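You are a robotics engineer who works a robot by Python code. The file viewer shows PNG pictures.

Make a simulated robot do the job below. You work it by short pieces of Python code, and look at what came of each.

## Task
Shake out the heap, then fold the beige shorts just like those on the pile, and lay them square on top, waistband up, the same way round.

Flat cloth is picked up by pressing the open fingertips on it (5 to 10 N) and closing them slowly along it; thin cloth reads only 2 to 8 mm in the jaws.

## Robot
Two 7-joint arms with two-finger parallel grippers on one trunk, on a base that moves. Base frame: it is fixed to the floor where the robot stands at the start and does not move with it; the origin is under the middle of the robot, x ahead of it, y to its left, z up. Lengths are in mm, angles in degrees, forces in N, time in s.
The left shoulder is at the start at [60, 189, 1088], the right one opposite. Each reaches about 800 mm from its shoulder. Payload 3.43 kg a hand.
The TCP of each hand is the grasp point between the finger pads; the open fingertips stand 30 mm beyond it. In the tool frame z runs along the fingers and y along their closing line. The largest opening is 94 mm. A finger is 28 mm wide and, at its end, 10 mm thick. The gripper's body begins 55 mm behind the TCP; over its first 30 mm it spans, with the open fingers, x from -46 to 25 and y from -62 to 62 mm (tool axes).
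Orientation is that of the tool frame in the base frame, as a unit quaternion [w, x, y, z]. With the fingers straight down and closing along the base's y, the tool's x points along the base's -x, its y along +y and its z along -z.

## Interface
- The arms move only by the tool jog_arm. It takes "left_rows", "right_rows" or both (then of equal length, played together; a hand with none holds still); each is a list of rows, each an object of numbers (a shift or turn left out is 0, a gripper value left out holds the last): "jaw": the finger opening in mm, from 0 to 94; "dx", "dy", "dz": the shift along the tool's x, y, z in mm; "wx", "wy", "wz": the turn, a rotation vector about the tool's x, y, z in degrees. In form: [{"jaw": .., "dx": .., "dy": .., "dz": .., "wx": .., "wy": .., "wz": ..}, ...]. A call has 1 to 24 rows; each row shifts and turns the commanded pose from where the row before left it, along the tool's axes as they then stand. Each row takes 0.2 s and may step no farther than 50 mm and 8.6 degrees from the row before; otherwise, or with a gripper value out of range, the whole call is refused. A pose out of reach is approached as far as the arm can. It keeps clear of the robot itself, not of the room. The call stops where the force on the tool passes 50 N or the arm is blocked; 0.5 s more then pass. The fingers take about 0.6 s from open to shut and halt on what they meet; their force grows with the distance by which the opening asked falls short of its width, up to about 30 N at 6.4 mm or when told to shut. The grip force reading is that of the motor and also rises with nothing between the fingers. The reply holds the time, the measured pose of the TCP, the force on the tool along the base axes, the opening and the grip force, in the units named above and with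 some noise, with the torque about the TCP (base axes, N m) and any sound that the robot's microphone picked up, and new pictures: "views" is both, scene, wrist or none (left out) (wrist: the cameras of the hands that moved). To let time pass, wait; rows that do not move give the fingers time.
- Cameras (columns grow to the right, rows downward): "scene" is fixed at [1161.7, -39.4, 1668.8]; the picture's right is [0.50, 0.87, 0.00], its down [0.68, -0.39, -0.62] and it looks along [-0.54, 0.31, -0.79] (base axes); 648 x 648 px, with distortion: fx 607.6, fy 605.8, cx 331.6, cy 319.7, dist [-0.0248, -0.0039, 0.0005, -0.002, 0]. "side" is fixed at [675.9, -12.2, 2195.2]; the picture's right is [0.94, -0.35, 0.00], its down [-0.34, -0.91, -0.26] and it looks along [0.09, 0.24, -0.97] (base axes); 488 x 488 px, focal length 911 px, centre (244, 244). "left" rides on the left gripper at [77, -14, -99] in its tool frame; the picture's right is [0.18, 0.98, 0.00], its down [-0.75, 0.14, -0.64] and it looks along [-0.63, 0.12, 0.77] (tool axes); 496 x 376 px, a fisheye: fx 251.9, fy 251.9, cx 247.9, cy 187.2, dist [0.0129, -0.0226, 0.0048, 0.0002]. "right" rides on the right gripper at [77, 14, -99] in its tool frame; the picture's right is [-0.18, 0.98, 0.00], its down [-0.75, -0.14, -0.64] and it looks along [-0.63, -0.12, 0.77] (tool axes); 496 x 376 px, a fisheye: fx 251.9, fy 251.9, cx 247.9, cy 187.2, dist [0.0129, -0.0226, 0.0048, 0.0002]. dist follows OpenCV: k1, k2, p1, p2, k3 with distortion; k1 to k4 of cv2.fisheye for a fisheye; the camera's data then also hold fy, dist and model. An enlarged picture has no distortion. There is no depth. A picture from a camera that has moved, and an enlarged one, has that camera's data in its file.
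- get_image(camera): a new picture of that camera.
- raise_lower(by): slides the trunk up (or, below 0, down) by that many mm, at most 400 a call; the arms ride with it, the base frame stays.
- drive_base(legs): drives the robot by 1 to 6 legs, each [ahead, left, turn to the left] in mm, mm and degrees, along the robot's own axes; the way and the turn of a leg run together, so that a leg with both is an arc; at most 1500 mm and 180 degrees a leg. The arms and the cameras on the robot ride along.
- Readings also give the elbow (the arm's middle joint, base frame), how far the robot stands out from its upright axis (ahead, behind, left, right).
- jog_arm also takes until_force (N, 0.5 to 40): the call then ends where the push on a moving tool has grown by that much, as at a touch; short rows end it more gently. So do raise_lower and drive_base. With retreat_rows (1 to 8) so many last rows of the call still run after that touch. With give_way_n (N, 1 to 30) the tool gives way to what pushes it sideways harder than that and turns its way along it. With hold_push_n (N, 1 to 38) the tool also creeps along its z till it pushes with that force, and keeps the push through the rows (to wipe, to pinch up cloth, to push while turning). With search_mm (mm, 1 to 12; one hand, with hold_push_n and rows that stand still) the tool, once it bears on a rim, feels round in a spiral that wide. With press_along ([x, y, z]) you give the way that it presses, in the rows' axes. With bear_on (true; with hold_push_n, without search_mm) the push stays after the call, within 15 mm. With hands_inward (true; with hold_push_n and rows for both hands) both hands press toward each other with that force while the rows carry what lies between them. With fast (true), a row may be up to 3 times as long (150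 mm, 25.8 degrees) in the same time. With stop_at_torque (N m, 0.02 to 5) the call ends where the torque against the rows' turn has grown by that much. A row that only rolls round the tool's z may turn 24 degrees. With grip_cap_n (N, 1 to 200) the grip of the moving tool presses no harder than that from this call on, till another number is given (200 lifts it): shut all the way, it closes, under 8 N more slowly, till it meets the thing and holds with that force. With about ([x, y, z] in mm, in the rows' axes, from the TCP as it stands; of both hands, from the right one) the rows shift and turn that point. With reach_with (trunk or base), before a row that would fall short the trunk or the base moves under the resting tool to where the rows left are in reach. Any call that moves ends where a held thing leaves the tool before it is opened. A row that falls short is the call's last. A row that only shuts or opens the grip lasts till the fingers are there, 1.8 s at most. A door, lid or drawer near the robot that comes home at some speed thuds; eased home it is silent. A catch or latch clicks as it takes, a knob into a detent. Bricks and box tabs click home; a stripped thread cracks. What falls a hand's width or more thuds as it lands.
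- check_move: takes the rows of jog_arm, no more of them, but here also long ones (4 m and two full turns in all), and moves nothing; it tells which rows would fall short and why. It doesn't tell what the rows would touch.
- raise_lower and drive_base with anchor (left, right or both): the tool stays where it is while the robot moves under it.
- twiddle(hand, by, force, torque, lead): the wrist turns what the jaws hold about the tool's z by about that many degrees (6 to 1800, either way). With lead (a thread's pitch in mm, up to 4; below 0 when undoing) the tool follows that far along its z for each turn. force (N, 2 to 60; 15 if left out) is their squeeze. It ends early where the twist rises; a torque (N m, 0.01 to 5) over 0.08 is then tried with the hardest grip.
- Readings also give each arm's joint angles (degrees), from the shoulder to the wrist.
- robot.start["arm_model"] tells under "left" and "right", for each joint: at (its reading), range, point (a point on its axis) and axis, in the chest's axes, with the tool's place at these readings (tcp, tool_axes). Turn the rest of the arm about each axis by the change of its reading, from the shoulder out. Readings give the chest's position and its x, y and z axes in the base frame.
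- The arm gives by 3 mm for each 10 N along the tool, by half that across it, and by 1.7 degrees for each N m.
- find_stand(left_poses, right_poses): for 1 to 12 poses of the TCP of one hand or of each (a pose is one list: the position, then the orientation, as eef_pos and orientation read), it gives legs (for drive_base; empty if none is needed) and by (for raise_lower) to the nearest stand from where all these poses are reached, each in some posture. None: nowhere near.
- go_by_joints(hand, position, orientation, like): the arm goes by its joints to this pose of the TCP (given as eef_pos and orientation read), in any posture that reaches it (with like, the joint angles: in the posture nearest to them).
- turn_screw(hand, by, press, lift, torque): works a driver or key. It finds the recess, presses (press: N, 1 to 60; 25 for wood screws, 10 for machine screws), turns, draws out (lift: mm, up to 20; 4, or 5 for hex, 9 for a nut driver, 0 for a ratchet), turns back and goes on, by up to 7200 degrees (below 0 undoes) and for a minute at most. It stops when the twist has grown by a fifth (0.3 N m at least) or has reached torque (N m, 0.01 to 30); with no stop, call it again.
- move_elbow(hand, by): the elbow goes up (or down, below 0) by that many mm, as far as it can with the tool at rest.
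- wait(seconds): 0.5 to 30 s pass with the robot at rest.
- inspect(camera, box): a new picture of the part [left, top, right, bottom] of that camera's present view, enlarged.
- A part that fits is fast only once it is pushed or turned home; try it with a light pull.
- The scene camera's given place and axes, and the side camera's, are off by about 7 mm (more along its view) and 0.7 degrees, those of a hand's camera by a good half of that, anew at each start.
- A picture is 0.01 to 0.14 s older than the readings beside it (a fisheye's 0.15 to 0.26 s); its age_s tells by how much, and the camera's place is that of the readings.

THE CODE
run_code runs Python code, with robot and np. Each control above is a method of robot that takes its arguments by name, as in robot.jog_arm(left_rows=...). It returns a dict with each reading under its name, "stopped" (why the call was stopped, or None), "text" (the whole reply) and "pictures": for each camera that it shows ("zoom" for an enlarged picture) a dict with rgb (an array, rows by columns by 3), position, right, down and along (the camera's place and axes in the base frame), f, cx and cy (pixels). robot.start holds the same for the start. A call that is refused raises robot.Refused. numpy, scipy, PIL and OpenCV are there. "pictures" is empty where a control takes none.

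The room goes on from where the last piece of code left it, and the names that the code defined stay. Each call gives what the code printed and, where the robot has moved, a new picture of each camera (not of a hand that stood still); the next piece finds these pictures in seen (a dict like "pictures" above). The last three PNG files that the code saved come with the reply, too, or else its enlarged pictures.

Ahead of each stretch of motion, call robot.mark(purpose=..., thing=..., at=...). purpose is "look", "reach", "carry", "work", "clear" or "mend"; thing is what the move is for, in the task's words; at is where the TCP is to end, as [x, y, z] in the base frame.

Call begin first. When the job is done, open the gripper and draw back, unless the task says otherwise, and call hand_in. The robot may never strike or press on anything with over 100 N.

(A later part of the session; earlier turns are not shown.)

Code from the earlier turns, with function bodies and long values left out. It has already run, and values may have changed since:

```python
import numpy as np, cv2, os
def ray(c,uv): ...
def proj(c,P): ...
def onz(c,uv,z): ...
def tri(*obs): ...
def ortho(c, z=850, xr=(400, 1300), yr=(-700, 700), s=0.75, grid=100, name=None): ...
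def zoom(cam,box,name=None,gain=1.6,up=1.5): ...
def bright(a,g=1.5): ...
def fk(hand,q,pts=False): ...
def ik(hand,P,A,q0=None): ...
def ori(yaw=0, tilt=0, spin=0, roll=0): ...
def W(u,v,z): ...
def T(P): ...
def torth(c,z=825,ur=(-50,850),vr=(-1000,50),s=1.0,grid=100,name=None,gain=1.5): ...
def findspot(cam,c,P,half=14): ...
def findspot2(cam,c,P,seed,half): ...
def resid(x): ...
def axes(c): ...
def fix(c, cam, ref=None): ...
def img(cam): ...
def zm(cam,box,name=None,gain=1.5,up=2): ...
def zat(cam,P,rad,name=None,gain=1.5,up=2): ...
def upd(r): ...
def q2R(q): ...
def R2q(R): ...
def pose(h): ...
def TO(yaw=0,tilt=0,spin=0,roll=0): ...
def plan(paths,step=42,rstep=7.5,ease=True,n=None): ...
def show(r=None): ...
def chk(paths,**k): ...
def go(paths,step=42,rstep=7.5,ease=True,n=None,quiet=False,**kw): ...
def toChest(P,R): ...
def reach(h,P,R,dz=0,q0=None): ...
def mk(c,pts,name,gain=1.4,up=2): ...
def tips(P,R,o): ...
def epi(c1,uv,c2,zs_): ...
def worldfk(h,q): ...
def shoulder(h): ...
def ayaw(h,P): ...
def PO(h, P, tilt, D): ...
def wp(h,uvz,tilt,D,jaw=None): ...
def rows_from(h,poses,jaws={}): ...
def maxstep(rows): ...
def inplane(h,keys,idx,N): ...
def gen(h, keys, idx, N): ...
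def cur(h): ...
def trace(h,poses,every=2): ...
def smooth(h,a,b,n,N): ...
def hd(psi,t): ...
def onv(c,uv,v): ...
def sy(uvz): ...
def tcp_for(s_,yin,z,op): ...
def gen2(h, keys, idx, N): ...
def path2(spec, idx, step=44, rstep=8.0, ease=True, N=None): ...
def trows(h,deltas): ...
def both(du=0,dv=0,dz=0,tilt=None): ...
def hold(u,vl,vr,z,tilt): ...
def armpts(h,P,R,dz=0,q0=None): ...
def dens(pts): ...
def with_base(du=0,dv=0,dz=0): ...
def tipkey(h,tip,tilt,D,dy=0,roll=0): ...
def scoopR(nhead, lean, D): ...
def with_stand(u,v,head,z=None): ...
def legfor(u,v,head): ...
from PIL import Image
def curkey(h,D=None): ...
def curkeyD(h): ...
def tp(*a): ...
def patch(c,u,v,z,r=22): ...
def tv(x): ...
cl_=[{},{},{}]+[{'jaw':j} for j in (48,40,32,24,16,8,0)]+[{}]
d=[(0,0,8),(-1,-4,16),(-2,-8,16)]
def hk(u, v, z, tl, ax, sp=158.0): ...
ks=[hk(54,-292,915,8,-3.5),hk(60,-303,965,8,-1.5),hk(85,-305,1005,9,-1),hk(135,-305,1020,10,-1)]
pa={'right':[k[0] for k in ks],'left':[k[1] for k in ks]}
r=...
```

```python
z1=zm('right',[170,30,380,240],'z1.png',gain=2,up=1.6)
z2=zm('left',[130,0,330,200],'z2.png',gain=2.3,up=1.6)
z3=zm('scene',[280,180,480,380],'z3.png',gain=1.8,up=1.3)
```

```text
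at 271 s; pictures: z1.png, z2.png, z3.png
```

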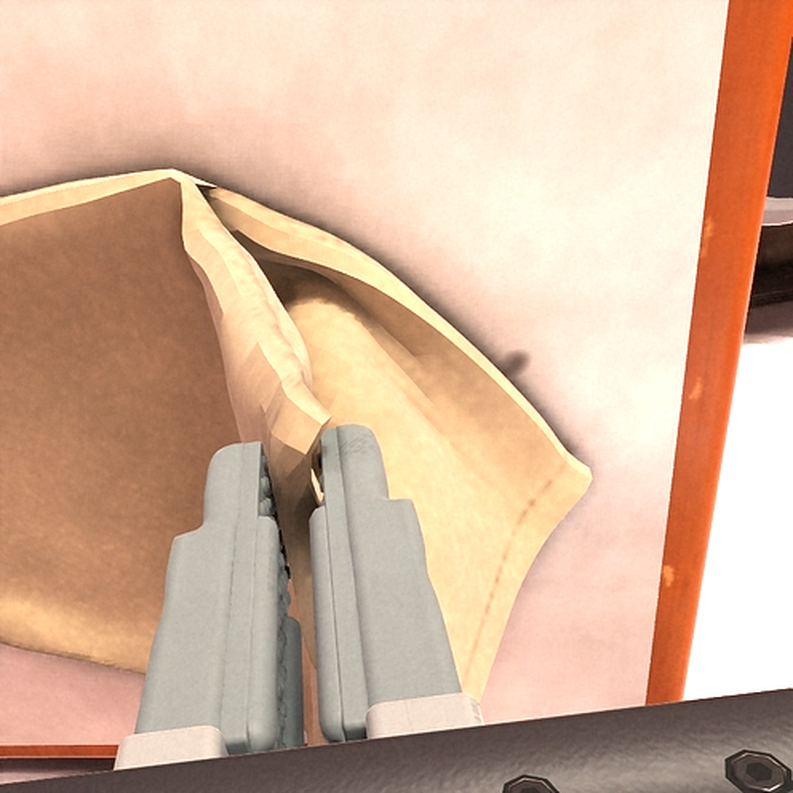

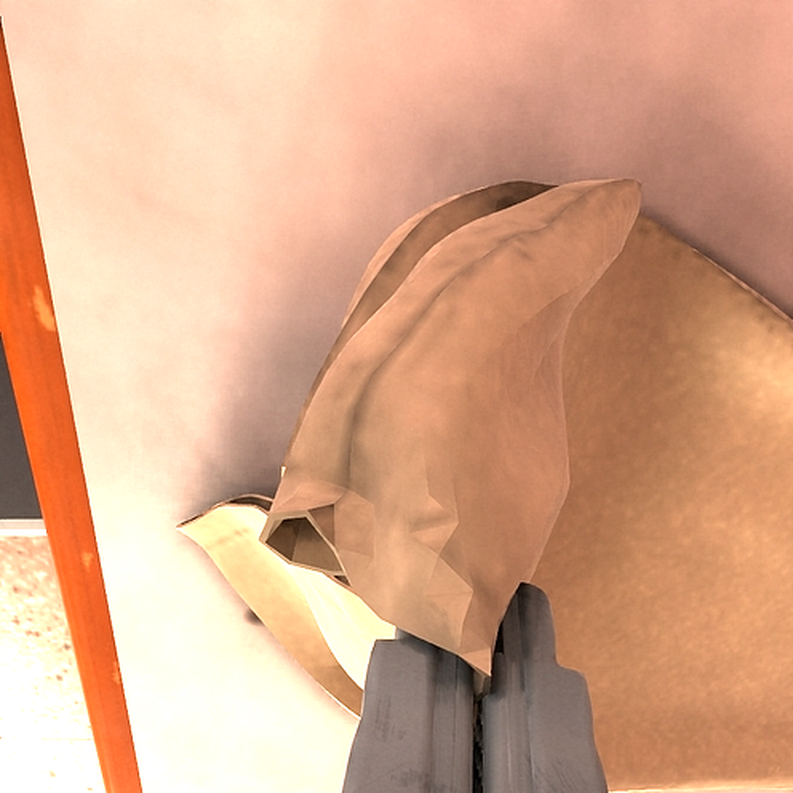

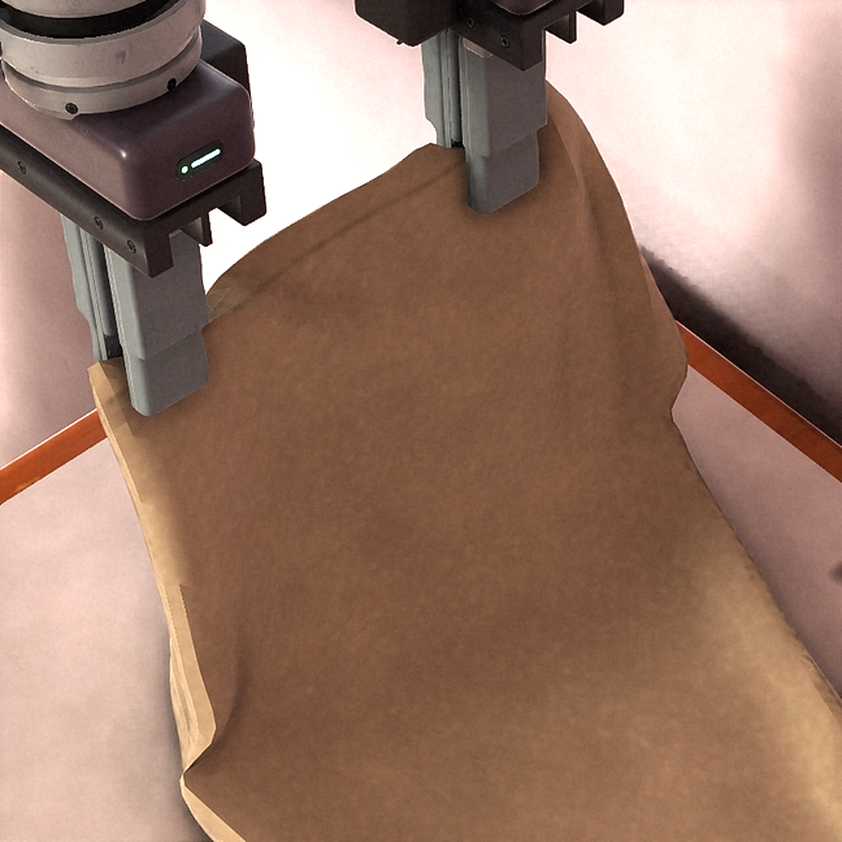

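```python
def hkt(u,v,z,tl,ax,sp=156.):
    # by fingertip position
    a=np.radians(ax);out=[]
    for P,D in ((W(u,v,z),90),(W(u-sp*np.sin(a),v+sp*np.cos(a),z),-90)):
        R=scoopR(180+ax,tl,D+ax);out.append((P-R[:,2]*28,R,None))
    return out
ks=[hkt(225,-300,996,14,0),hkt(305,-295,966,19,1),hkt(365,-291,906,23,1.5),hkt(392,-289,856,24,1.5)]
pa={'right':[k[0] for k in ks],'left':[k[1] for k in ks]}
r=chk(pa,step=26)
if 'every row' in r['text']:
    robot.mark(purpose='work',thing='fold the legs of the beige shorts across',at=list(ks[-1][0][0]))
    r=go(pa,step=26)
    cs=img('scene'); cd=img('side')
    a=torth(cs,z=825,ur=(-20,620),vr=(-450,40),s=1.3,grid=50,gain=1.6)
    b=torth(cd,z=825,ur=(-20,620),vr=(-450,40),s=1.3,grid=50,gain=1.6)
    Image.fromarray(np.hstack([a,b])).save('m1.png')
```

```text
13 rows: every row is in reach
left [ 376.4 -133.8  881.9] z-axis [ 0.4   0.01 -0.92] open 5.9 F [-0.4, -0.2, 0.1] q [-6.8, 64.4, 9.0, 45.3, -1.4, 37.4, -87.0]
right [ 380.8 -288.   881.3] z-axis [ 0.4   0.01 -0.92] open 9.6 F [0.9, 0.3, 0.2] q [-16.1, 66.4, 9.1, 41.0, -12.4, 41.7, -61.7]
chest [-305.2 -321.4 1090.1] t 277.4 stopped None
at 278 s; pictures: scene, right, left, side, m1.png
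```

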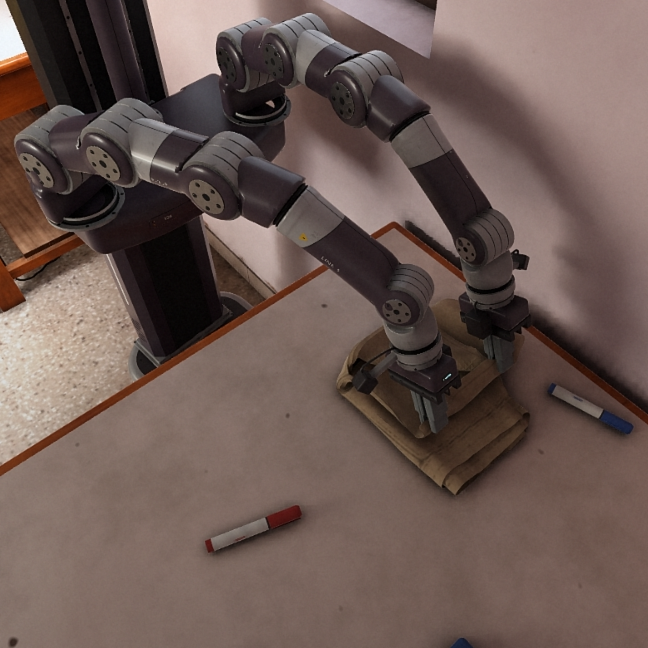

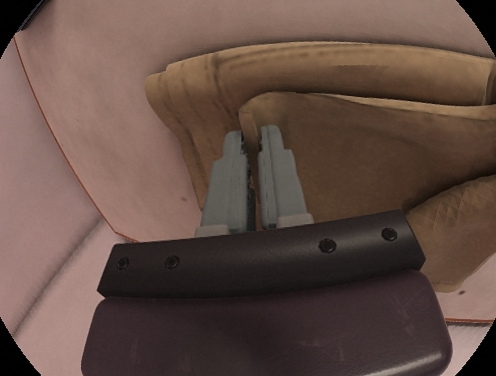

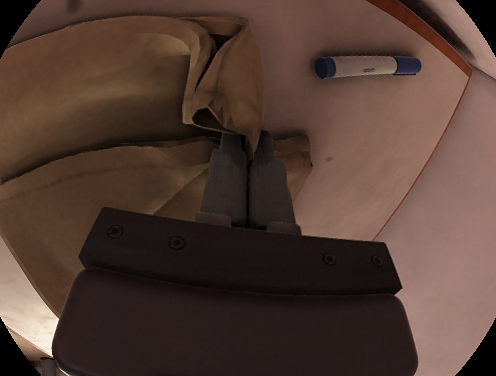

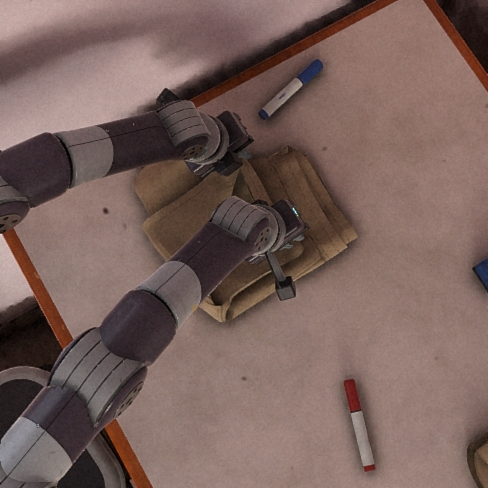

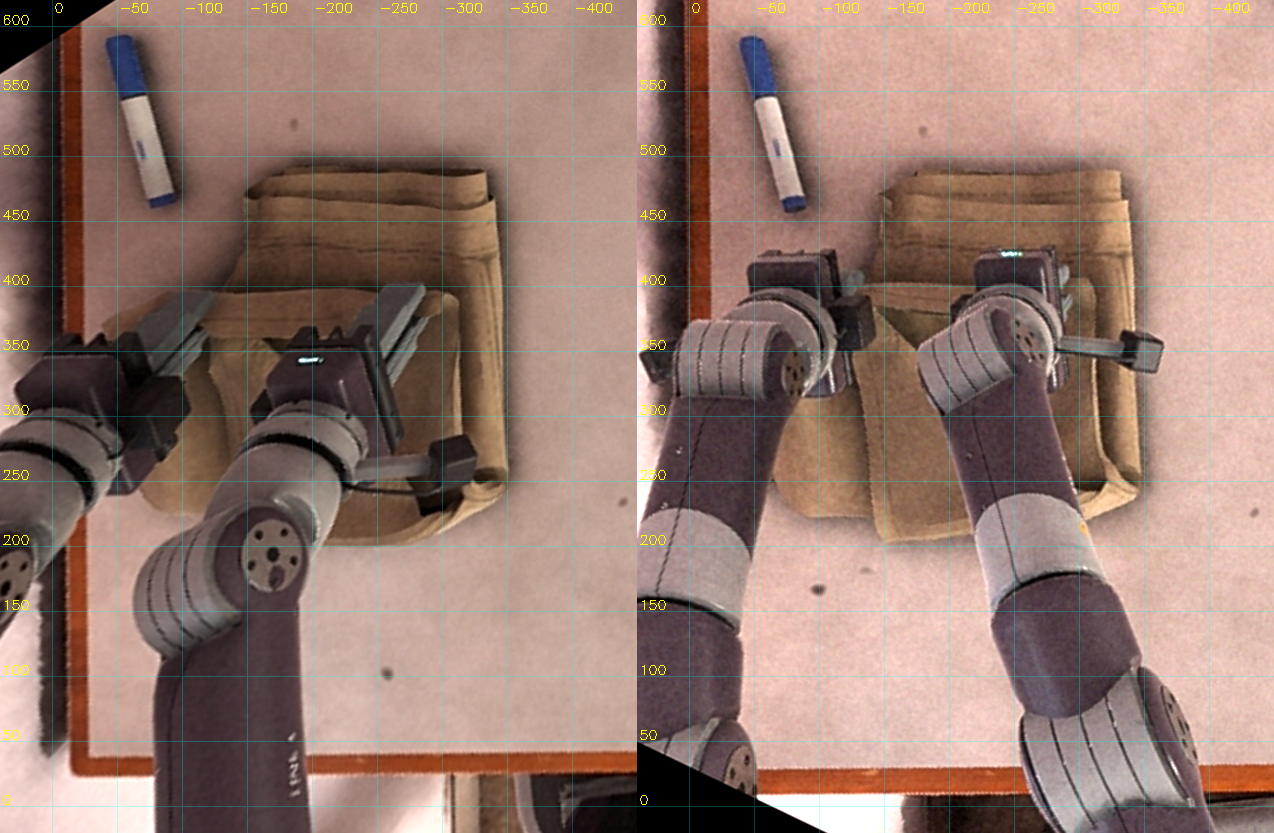

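```python
def addjaw(k,j): return [(p,R,j) for p,R,_ in k]
k1=hkt(392,-289,846,24,1.5)
pa={'right':[k1[0]],'left':[k1[1]]}
rows,_=plan(pa,step=12,ease=False)
for h in rows: rows[h]+=[{'jaw':20},{'jaw':32}]
robot.mark(purpose='clear',thing='beige shorts',at=list(W(280,-280,975)))
r=upd(robot.jog_arm(**{h+'_rows':v for h,v in rows.items()}));print(r['stopped'])
ks=[hkt(412,-289,848,27,1.5),hkt(428,-289,860,30,1.5),hkt(415,-289,905,29,1.5)]
pR=[k[0] for k in ks]+[(W(340,-290,965),scoopR(180+12,20,90),None),(W(270,-290,975),scoopR(180+20,14,90),None)]
pL=[k[1] for k in ks]+[(W(290,-122,985),scoopR(180,20,-90),None),(W(60,-112,985),scoopR(180,6,-90),None)]
pa={'right':pR,'left':pL}
r=chk(pa,step=30)
if 'every row' in r['text']:
    r=go(pa,step=30)
    cs=img('scene'); cd=img('side')
    a=torth(cs,z=825,ur=(-20,620),vr=(-450,40),s=1.3,grid=50,gain=1.6)
    b=torth(cd,z=825,ur=(-20,620),vr=(-450,40),s=1.3,grid=50,gain=1.6)
    Image.fromarray(np.hstack([a,b])).save('m1.png')
```

```text
None
16 rows: every row is in reach
left [  58.9 -111.4  985.1] z-axis [ 0.11 -0.   -0.99] open 31.9 F [0.1, 0.0, 0.3] q [-3.0, -0.5, 27.9, 112.4, 0.8, 33.9, -93.7]
right [ 269.9 -290.   975.8] z-axis [ 0.22  0.08 -0.97] open 31.6 F [0.8, 0.0, 0.2] q [-17.4, 36.3, 16.9, 67.9, -1.0, 45.1, -66.0]
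chest [-306.5 -321.2 1090.1] t 283.3 stopped None
at 283 s; pictures: scene, right, left, side, m1.png
```

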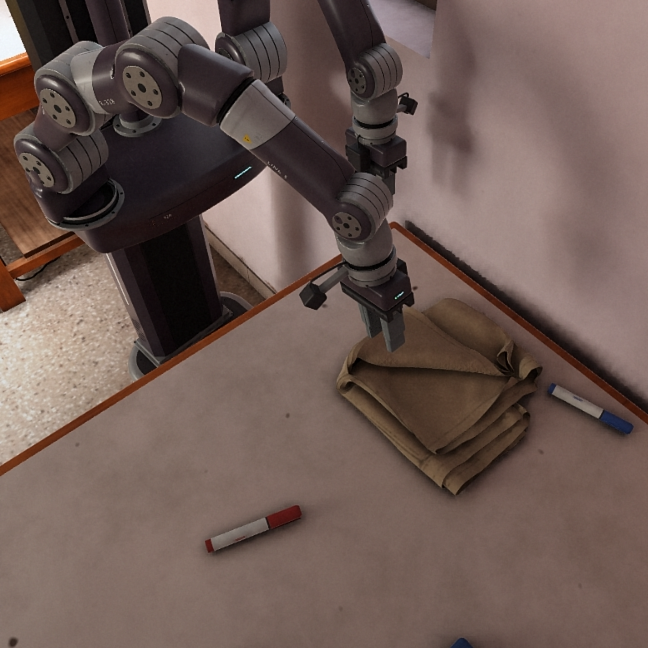

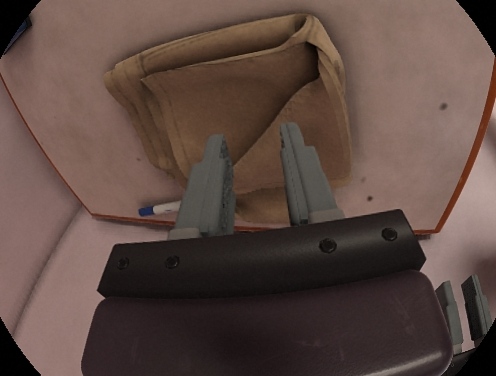

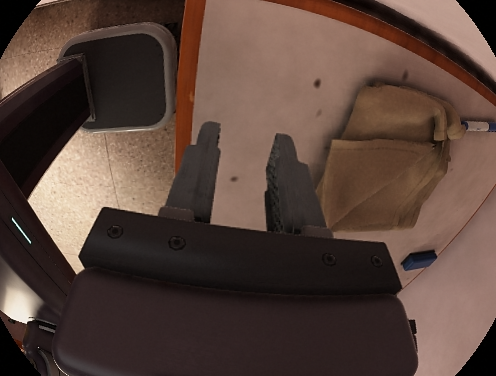

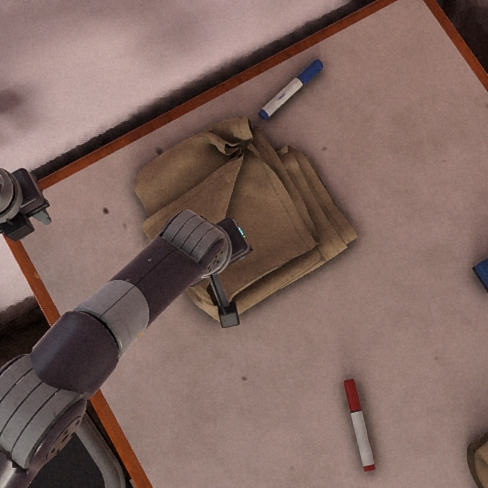

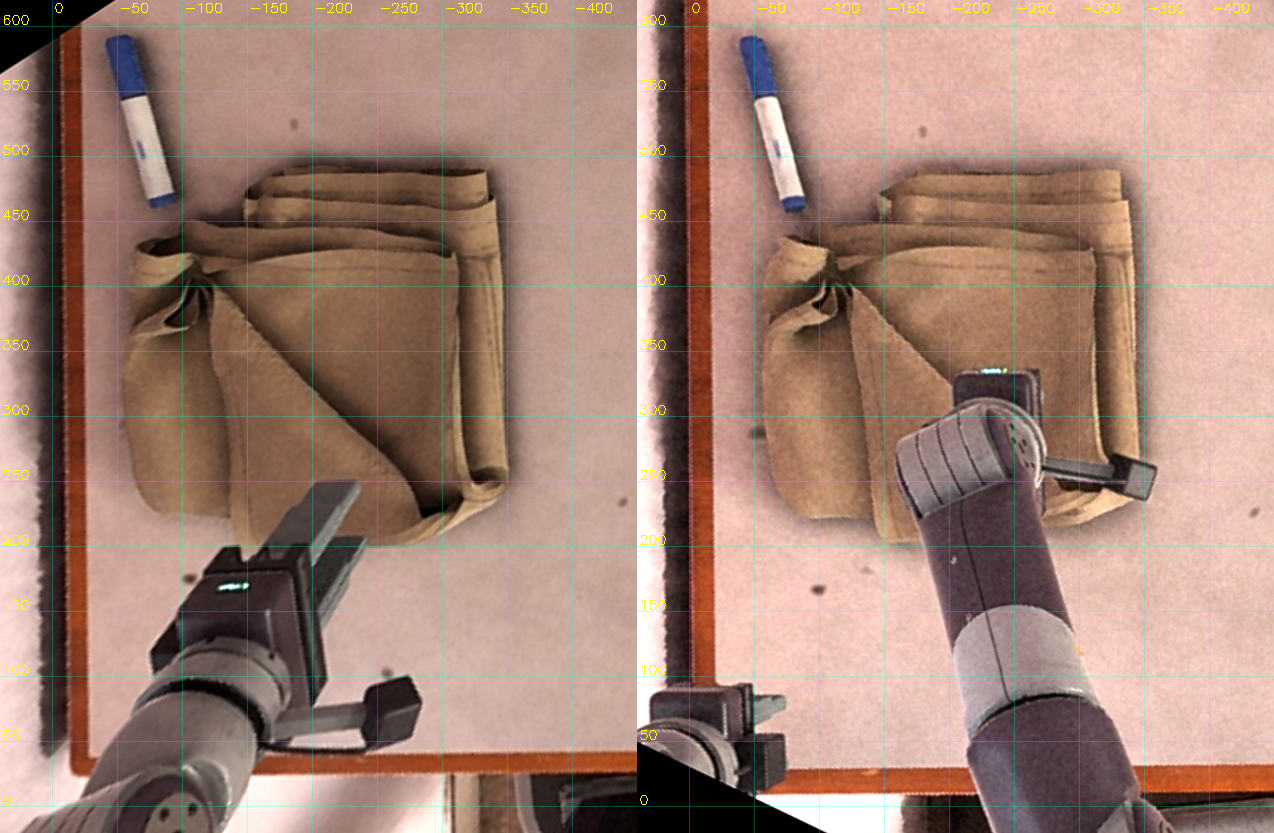

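```python
z1=zm('scene',[330,280,560,510],'z1.png',gain=1.8,up=1.5)
z2=zm('left',[290,60,480,250],'z2.png',gain=2.1,up=1.8)
z3=zm('side',[120,100,290,270],'z3.png',gain=1.8,up=1.8)
```

```text
at 283 s; pictures: z1.png, z2.png, z3.png
```

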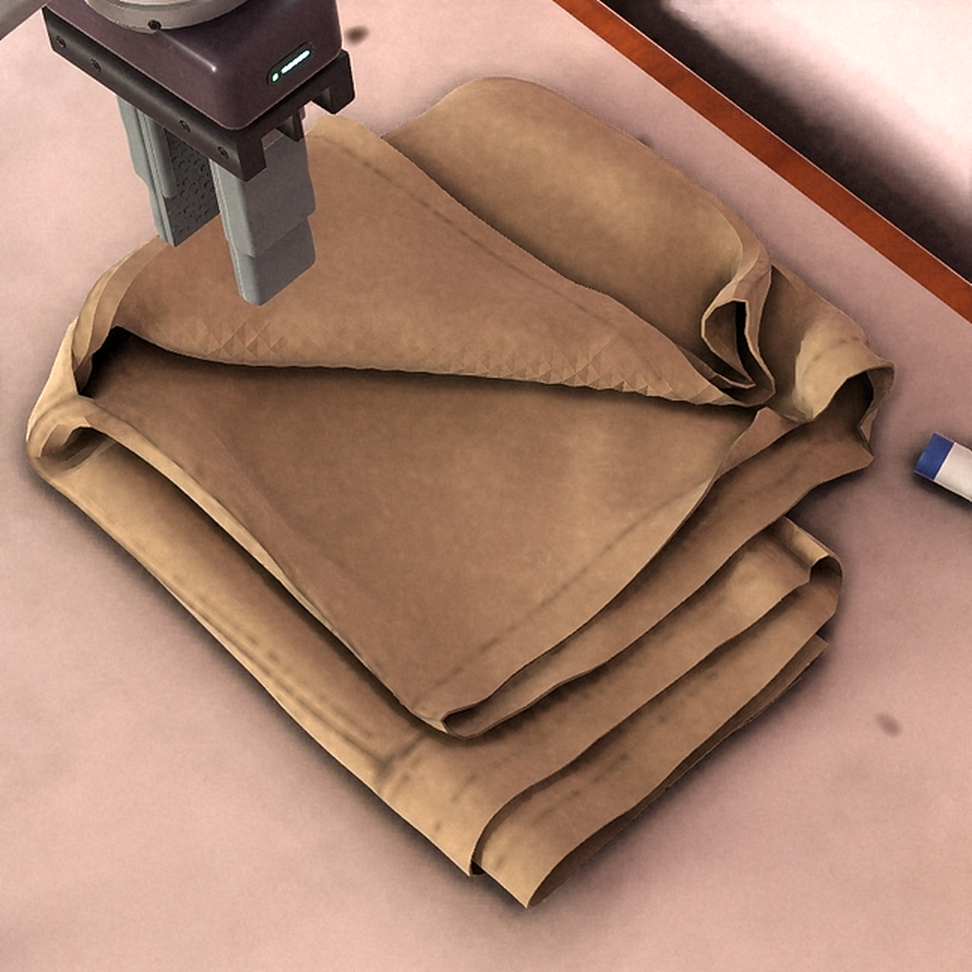

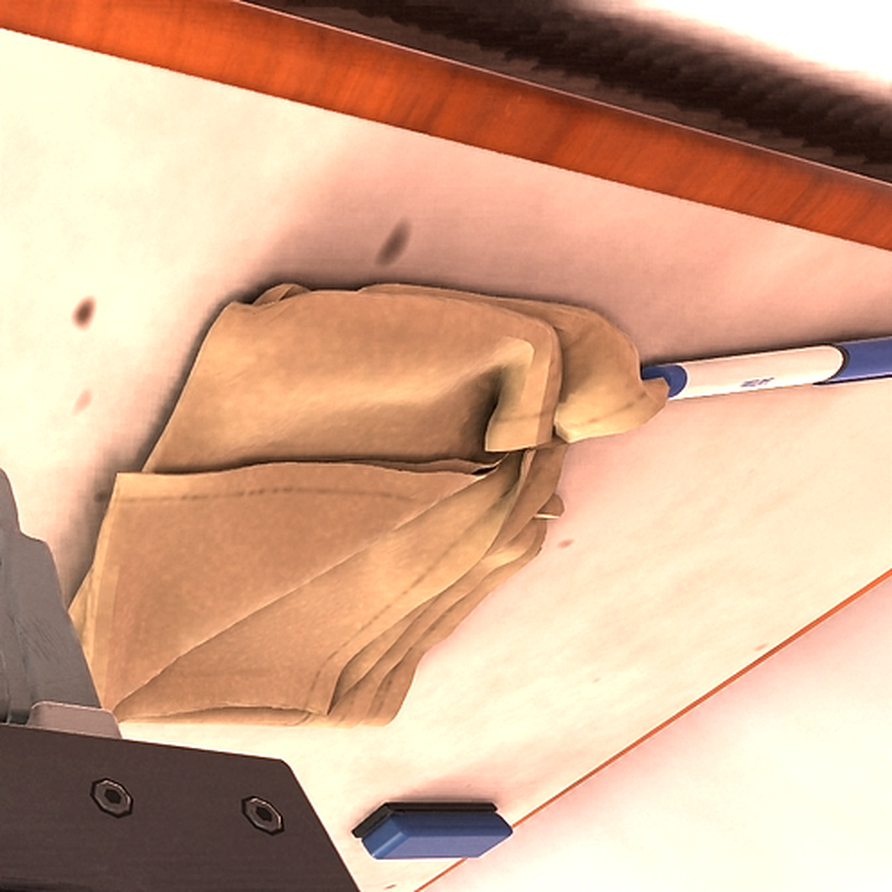

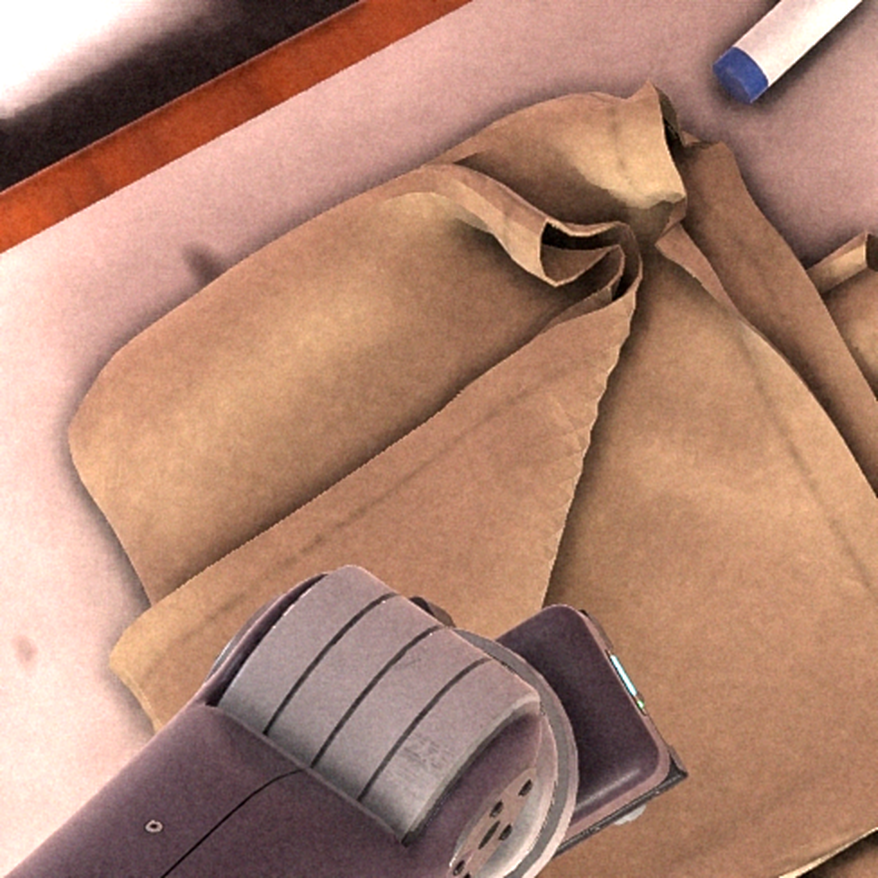

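```python
def t3(n,*obs):
    r=tri(*obs);print(n,T(r[0]).round(1),np.round(r[1],1));return T(r[0])
a,b,c=1.5,1.8,1.8
t3('corner',(z2,(117/b,474/b)),(z3,(110/c,660/c)))
t3('corner s',(z1,(322/a,116/a)),(z2,(117/b,474/b)),(z3,(110/c,660/c)))
t3('spot',(z1,(356/a,35/a)),(z2,(84/b,313/b)))
t3('small flap tip',(z1,(700/a,335/a)),(z2,(486/b,449/b)),(z3,(541/c,279/c)))
t3('vertex',(z1,(772/a,404/a)),(z3,(640/c,265/c)))
# edge curves: intersect side-camera rays with the left / scene silhouettes by sweeping z
def sweepz(cA,uvA,cB,curve):
    best=None
    cv=np.array(curve,float);cvd=np.vstack([np.linspace(cv[i],cv[i+1],40) for i in range(len(cv)-1)])
    for z in np.arange(805,870,.5):
        P=onz(cA,uvA,z);q=proj(cB,P[None])[0];d=np.linalg.norm(cvd-q,axis=1).min()
        if best is None or d<best[0]: best=(d,T(P).round(1))
    return best
hemS=np.array([(340,115),(380,138),(450,194),(520,250),(600,292),(660,332),(700,368)])/a
for uv in [(160,598),(230,552),(310,502),(400,440),(470,385),(540,335)]:
    print('hem',sweepz(z3,(uv[0]/c,uv[1]/c),z1,hemS))
hinS=np.array([(128,330),(200,358),(350,370),(500,378),(620,392),(740,405)])/a
for uv in [(548,590),(566,520),(588,440),(612,365)]:
    print('hinge',sweepz(z3,(uv[0]/c,uv[1]/c),z1,hinS))
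def patch2(c,u,v,z,r=16):
    im=torth(c,z=z,ur=(u-r,u+r),vr=(v-r,v+r),s=2.0,grid=0,gain=1.0).astype(np.float32).mean(2)
    im=cv2.GaussianBlur(im,(0,0),1.5)-cv2.GaussianBlur(im,(0,0),8);im-=im.mean();return im/np.linalg.norm(im)
for u,v in [(250,-100),(280,-100),(310,-95),(290,-170),(370,-220),(350,-260)]:
    zz=np.arange(805,865,1.);cc=[(patch2(z1,u,v,z)*patch2(z3,u,v,z)).sum() for z in zz];print(u,v,zz[np.argmax(cc)],round(max(cc),2))
```

```text
corner [ 199.8 -156.2  831.8] [3.2 3.2]
corner s [ 200.7 -155.1  832. ] [2.8 4.6 1.8]
spot [165.5 -95.9 807.7] [2.1 2.1]
small flap tip [ 374.7 -116.6  835.9] [1.8 2.4 3.3]
vertex [ 408.7 -115.2  820.6] [4.7 4.7]
hem (np.float64(0.27346427266972295), array([ 224.3, -145.7,  836. ]))
hem (np.float64(0.14675265151021089), array([ 249.7, -142.6,  833.5]))
hem (np.float64(0.3558623370778186), array([ 278.6, -139.6,  830.5]))
hem (np.float64(0.437989898218923), array([ 312.1, -135.6,  830. ]))
hem (np.float64(0.12832714847926568), array([ 338.5, -132.4,  835.5]))
hem (np.float64(0.011090740151909993), array([ 364.9, -129. ,  836. ]))
hinge (np.float64(0.38024250332642234), array([ 328. , -199.4,  829.5]))
hinge (np.float64(0.5204378701293557), array([ 343.8, -182.5,  828.5]))
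hinge (np.float64(0.9156454437213829), array([ 362.6, -162.7,  826. ]))
hinge (np.float64(0.2261951754016905), array([ 381.2, -144.7,  824.5]))
250 -100 836.0 0.36
280 -100 841.0 0.61
310 -95 841.0 0.6
290 -170 864.0 0.39
370 -220 821.0 0.53
350 -260 822.0 0.22
at 283 s; pictures: none, as the robot has not moved
```

```python
def lowtip(tip,tilt,D,o,h='left'):
    Pt=W(*tip);y=ayaw(h,Pt);R=TO(y,tilt,D-y);s=1 if R[2,1]<0 else -1
    P=Pt-R@np.array([0,s*o/2,30]);return (*T(P),0,tilt,0,D)
y0=ayaw('left',W(200,-173,820));print('az',y0)
kpre=lowtip((184,-172,834),62,-90+y0,56)
kL=[curkeyD('left'),(105,-150,935,0,32,0,-90+y0),kpre]
kR=[curkeyD('right'),(235,-390,972,0,9,0,90),(195,-470,955,0,5,0,90)]
print(np.round(kL),np.round(kR))
rows,poses=path2({'left':kL,'right':kR},[0,.5,1],step=34,rstep=7)
for i,x in enumerate(rows['left_rows']): x['jaw']=float(32+24*min(1,(i+1)/5))
t=robot.check_move(**rows)['text'];print(len(rows['left_rows']),t[:500]);trace('left',poses['left'],every=1)
P,R=poses['left'][-1];print([T(P+R@np.array(x)).round() for x in ([0,-62,-55],[0,-38,30],[0,-28,30],[0,28,30],[77,-14,-99])])
```

```text
az -5.521077354796619
[[  59. -111.  985.    0.    6.    0.  -90.]
 [ 105. -150.  935.    0.   32.    0.  -96.]
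 [ 171. -171.  873.    0.   62.    0.  -96.]] [[ 270. -290.  976.    0.   14.    0.   90.]
 [ 235. -390.  972.    0.    9.    0.   90.]
 [ 195. -470.  955.    0.    5.    0.   90.]]
10 every row is in reach
left 0 [  64. -117.  980.] [ -4.  -1.  29. 113.   0.  29. -93.] 0.0 wrist [  31. -118. 1182.]
left 1 [  74. -128.  968.] [ -6.  -2.  32. 115.  -0.  20. -93.] 0.0 wrist [  20. -128. 1166.]
left 2 [  85. -137.  956.] [ -8.  -2.  36. 116.  -0.   9. -93.] 0.0 wrist [  10. -135. 1147.]
left 3 [  96. -145.  944.] [ -9.  -2.  39. 116.   0.  -1. -93.] 0.0 wrist [   2. -141. 1126.]
left 4 [ 108. -152.  932.] [-10.  -1.  44. 116.   0. -12. -92.] 0.0 wrist [  -5. -144. 1102.]
left 5 [ 121. -157.  919.] [-10.   1.  48. 114.   0. -23. -91.] 0.0 wrist [ -10. -147. 1076.]
left 6 [ 135. -162.  906.] [-11.   5.  53. 111.   0. -34. -91.] 0.0 wrist [ -13. -150. 1048.]
left 7 [ 149. -166.  893.] [-11.   9.  57. 106.   0. -45. -90.] 0.0 wrist [ -13. -151. 1017.]
left 8 [ 163. -169.  879.] [-12.  14.  61. 101.   0. -54. -90.] 0.0 wrist [ -11. -153.  986.]
left 9 [ 171. -171.  873.] [-12.  17.  62.  97.   0. -59. -90.] 0.0 wrist [  -9. -153.  969.]
[array([  93., -163.,  844.]), array([ 179., -172.,  825.]), array([ 184., -172.,  834.]), array([ 210., -174.,  883.]), array([ 85., -85., 907.])]
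at 283 s; pictures: scene, side
```

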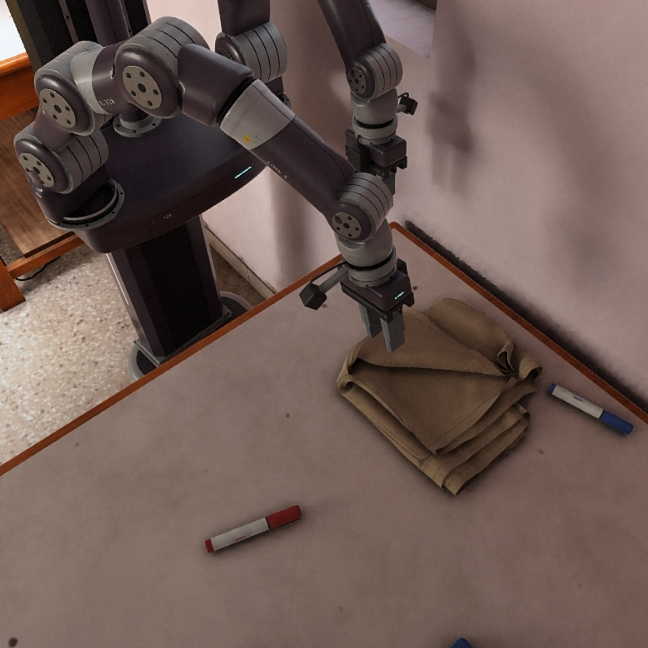

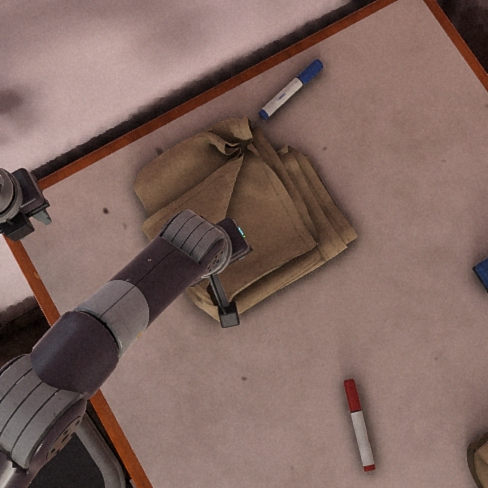

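```python
robot.mark(purpose='mend',thing='turned-back hem corner of the beige shorts',at=list(W(203,-174,862)))
r=upd(robot.jog_arm(**rows));print(r['stopped']);show()
z2=zm('left',[130,40,400,260],'z2.png',gain=2.0,up=1.6)
z1=zm('scene',[320,250,470,400],'z1.png',gain=1.8,up=1.2)
```

```text
None
left [ 170.3 -171.   872.2] z-axis [ 0.87 -0.08 -0.48] open 55.8 F [-0.2, -0.3, 0.8] q [-11.7, 17.0, 61.8, 97.9, 0.2, -58.4, -90.3]
right [ 195.6 -471.2  955.1] z-axis [ 0.09  0.01 -1.  ] open 31.6 F [0.0, 0.4, 0.4] q [1.6, 19.4, 25.8, 90.0, 0.1, 39.6, -85.9]
chest [-306.4 -321.9 1090.1] t 286.3 stopped None
at 286 s; pictures: scene, right, left, side, z2.png, z1.png
```

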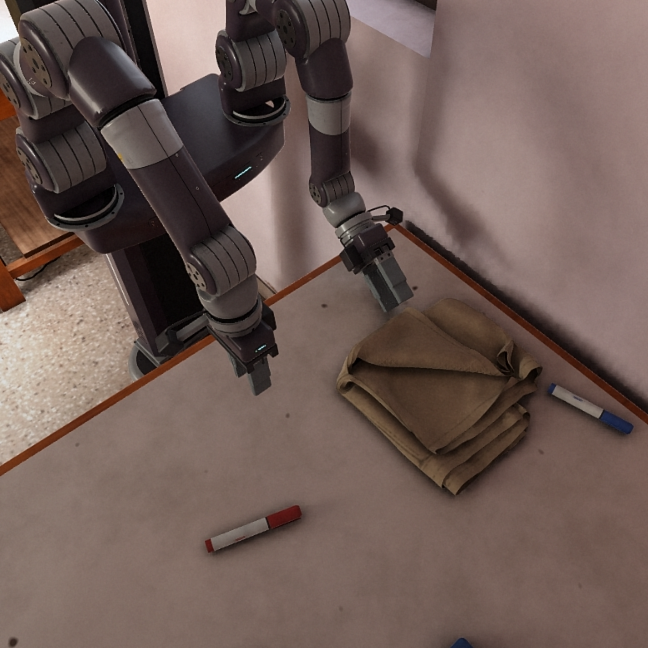

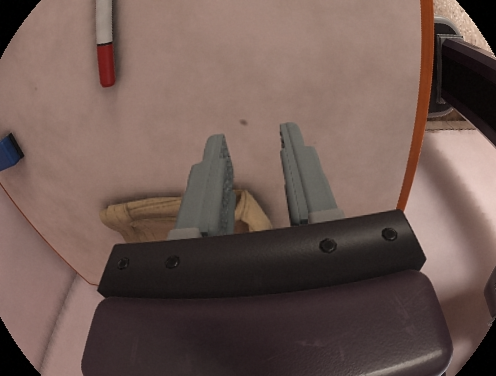

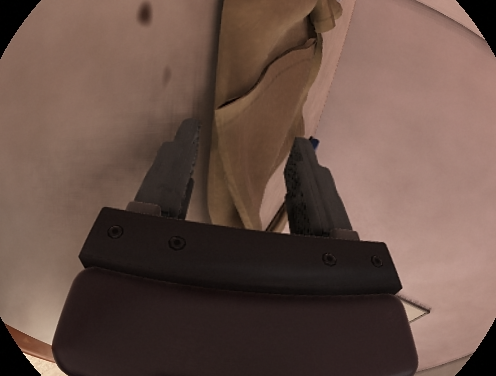

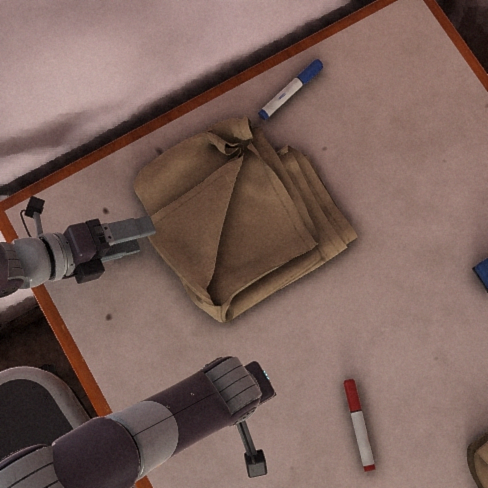

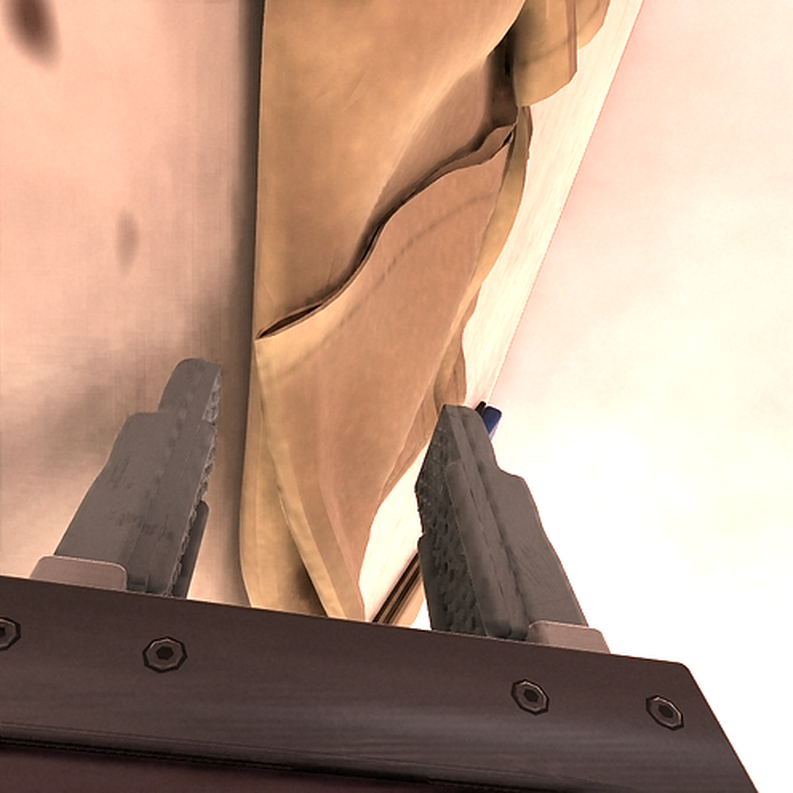

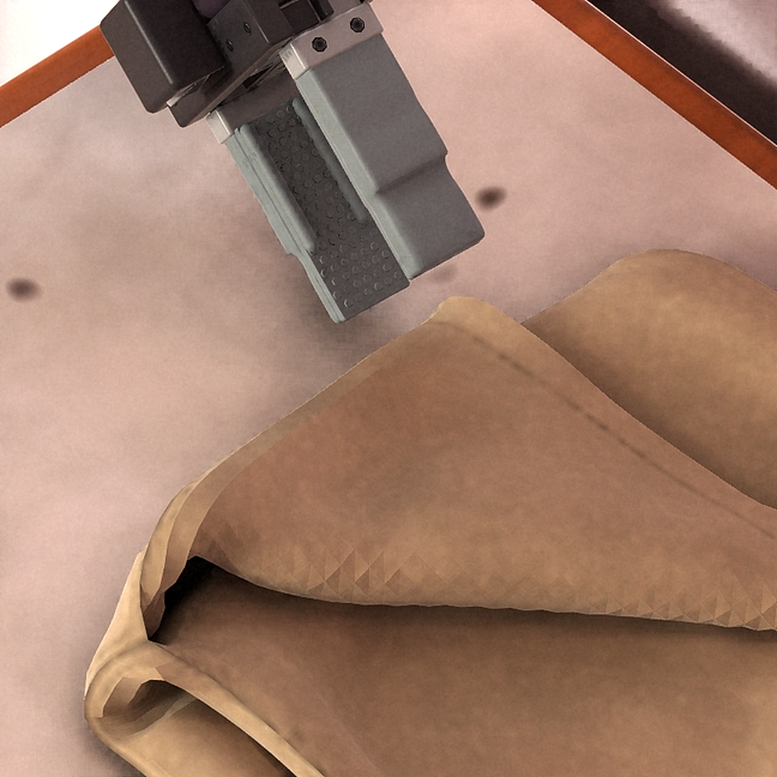

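```python
zd=zm('side',[110,180,200,270],'z3.png',gain=1.8,up=1.5)
t3('corner',(z2,(256/1.6,340/1.6)),(z1,(441/1.2,300/1.2)))
t3('finger tip left corner',(z2,(220/1.6,364/1.6)),(z1,(409/1.2,284/1.2)))
P,R=pose('left');print([T(P+R@np.array(x)).round(1) for x in ([12,-28,30],[-12,-28,30])])
edge=np.array([(256,340),(262,420),(275,480),(297,550),(330,615)])/1.6
for uv in [(420,325),(380,349),(340,376),(290,412)]: print('edge',sweepz(z1,(uv[0]/1.2,uv[1]/1.2),z2,edge))
for uv in [(255,260),(250,380),(243,480),(242,570)]: print('fold foot',[T(onz(z2,(uv[0]/1.6,uv[1]/1.6),z)).round() for z in (812,818)])
```

```text
corner [ 201.  -156.4  832.5] [0.9 0.9]
finger tip left corner [ 188.1 -158.8  830.6] [0.9 0.9]
[array([ 184.3, -160.2,  833.3]), array([ 182. , -184.1,  833.2])]
edge (np.float64(0.40922216225281366), array([ 204. , -167.6,  831. ]))
edge (np.float64(0.1013619713241405), array([ 204.3, -186.7,  834. ]))
edge (np.float64(0.5316173229027631), array([ 206.3, -207.2,  838.5]))
edge (np.float64(0.2827893355354954), array([ 210.5, -233.8,  846. ]))
fold foot [array([ 229., -150.,  812.]), array([ 220., -146.,  818.])]
fold foot [array([ 229., -191.,  812.]), array([ 220., -184.,  818.])]
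fold foot [array([ 227., -235.,  812.]), array([ 218., -226.,  818.])]
fold foot [array([ 229., -292.,  812.]), array([ 220., -280.,  818.])]
at 286 s; pictures: z3.png
```

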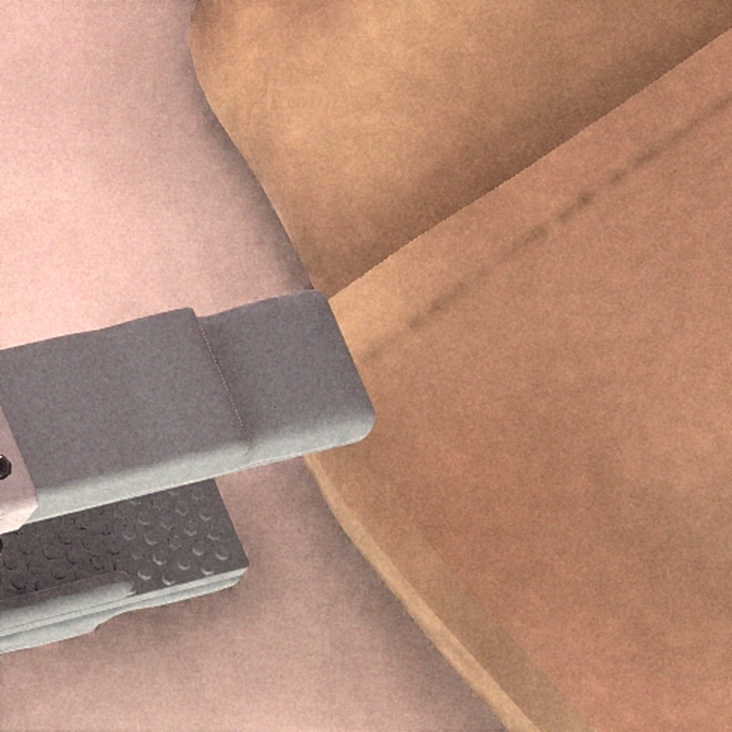

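```python
rows=trows('left',[(3,-2,-6),(7,-2,-3),(9,-1,0),(7,0,1),(0,0,1)])
rows+=[{'jaw':j} for j in (44,32,20,10,0)]+[{}]
rows+=trows('left',[(2,-2,10),(6,-6,16)])
r=upd(robot.jog_arm(left_rows=rows));print(r['stopped']);show()
z2=zm('left',[130,40,400,260],'z2.png',gain=2.0,up=1.3)
z1=zm('scene',[320,250,500,430],'z1.png',gain=1.8,up=1.2)
```

```text
None
left [ 204.3 -183.7  890.7] z-axis [ 0.88 -0.08 -0.47] open 2.8 F [-0.3, -0.1, 0.1] q [-13.5, 17.8, 57.4, 94.4, 2.3, -51.4, -90.7]
right [ 195.6 -471.3  955. ] z-axis [ 0.09  0.01 -1.  ] open 31.6 F [0.0, 0.4, 0.3] q [1.6, 19.4, 25.8, 90.0, 0.1, 39.6, -85.9]
chest [-306.3 -322.  1090.1] t 295.3 stopped None
at 295 s; pictures: scene, left, side, z2.png, z1.png
```

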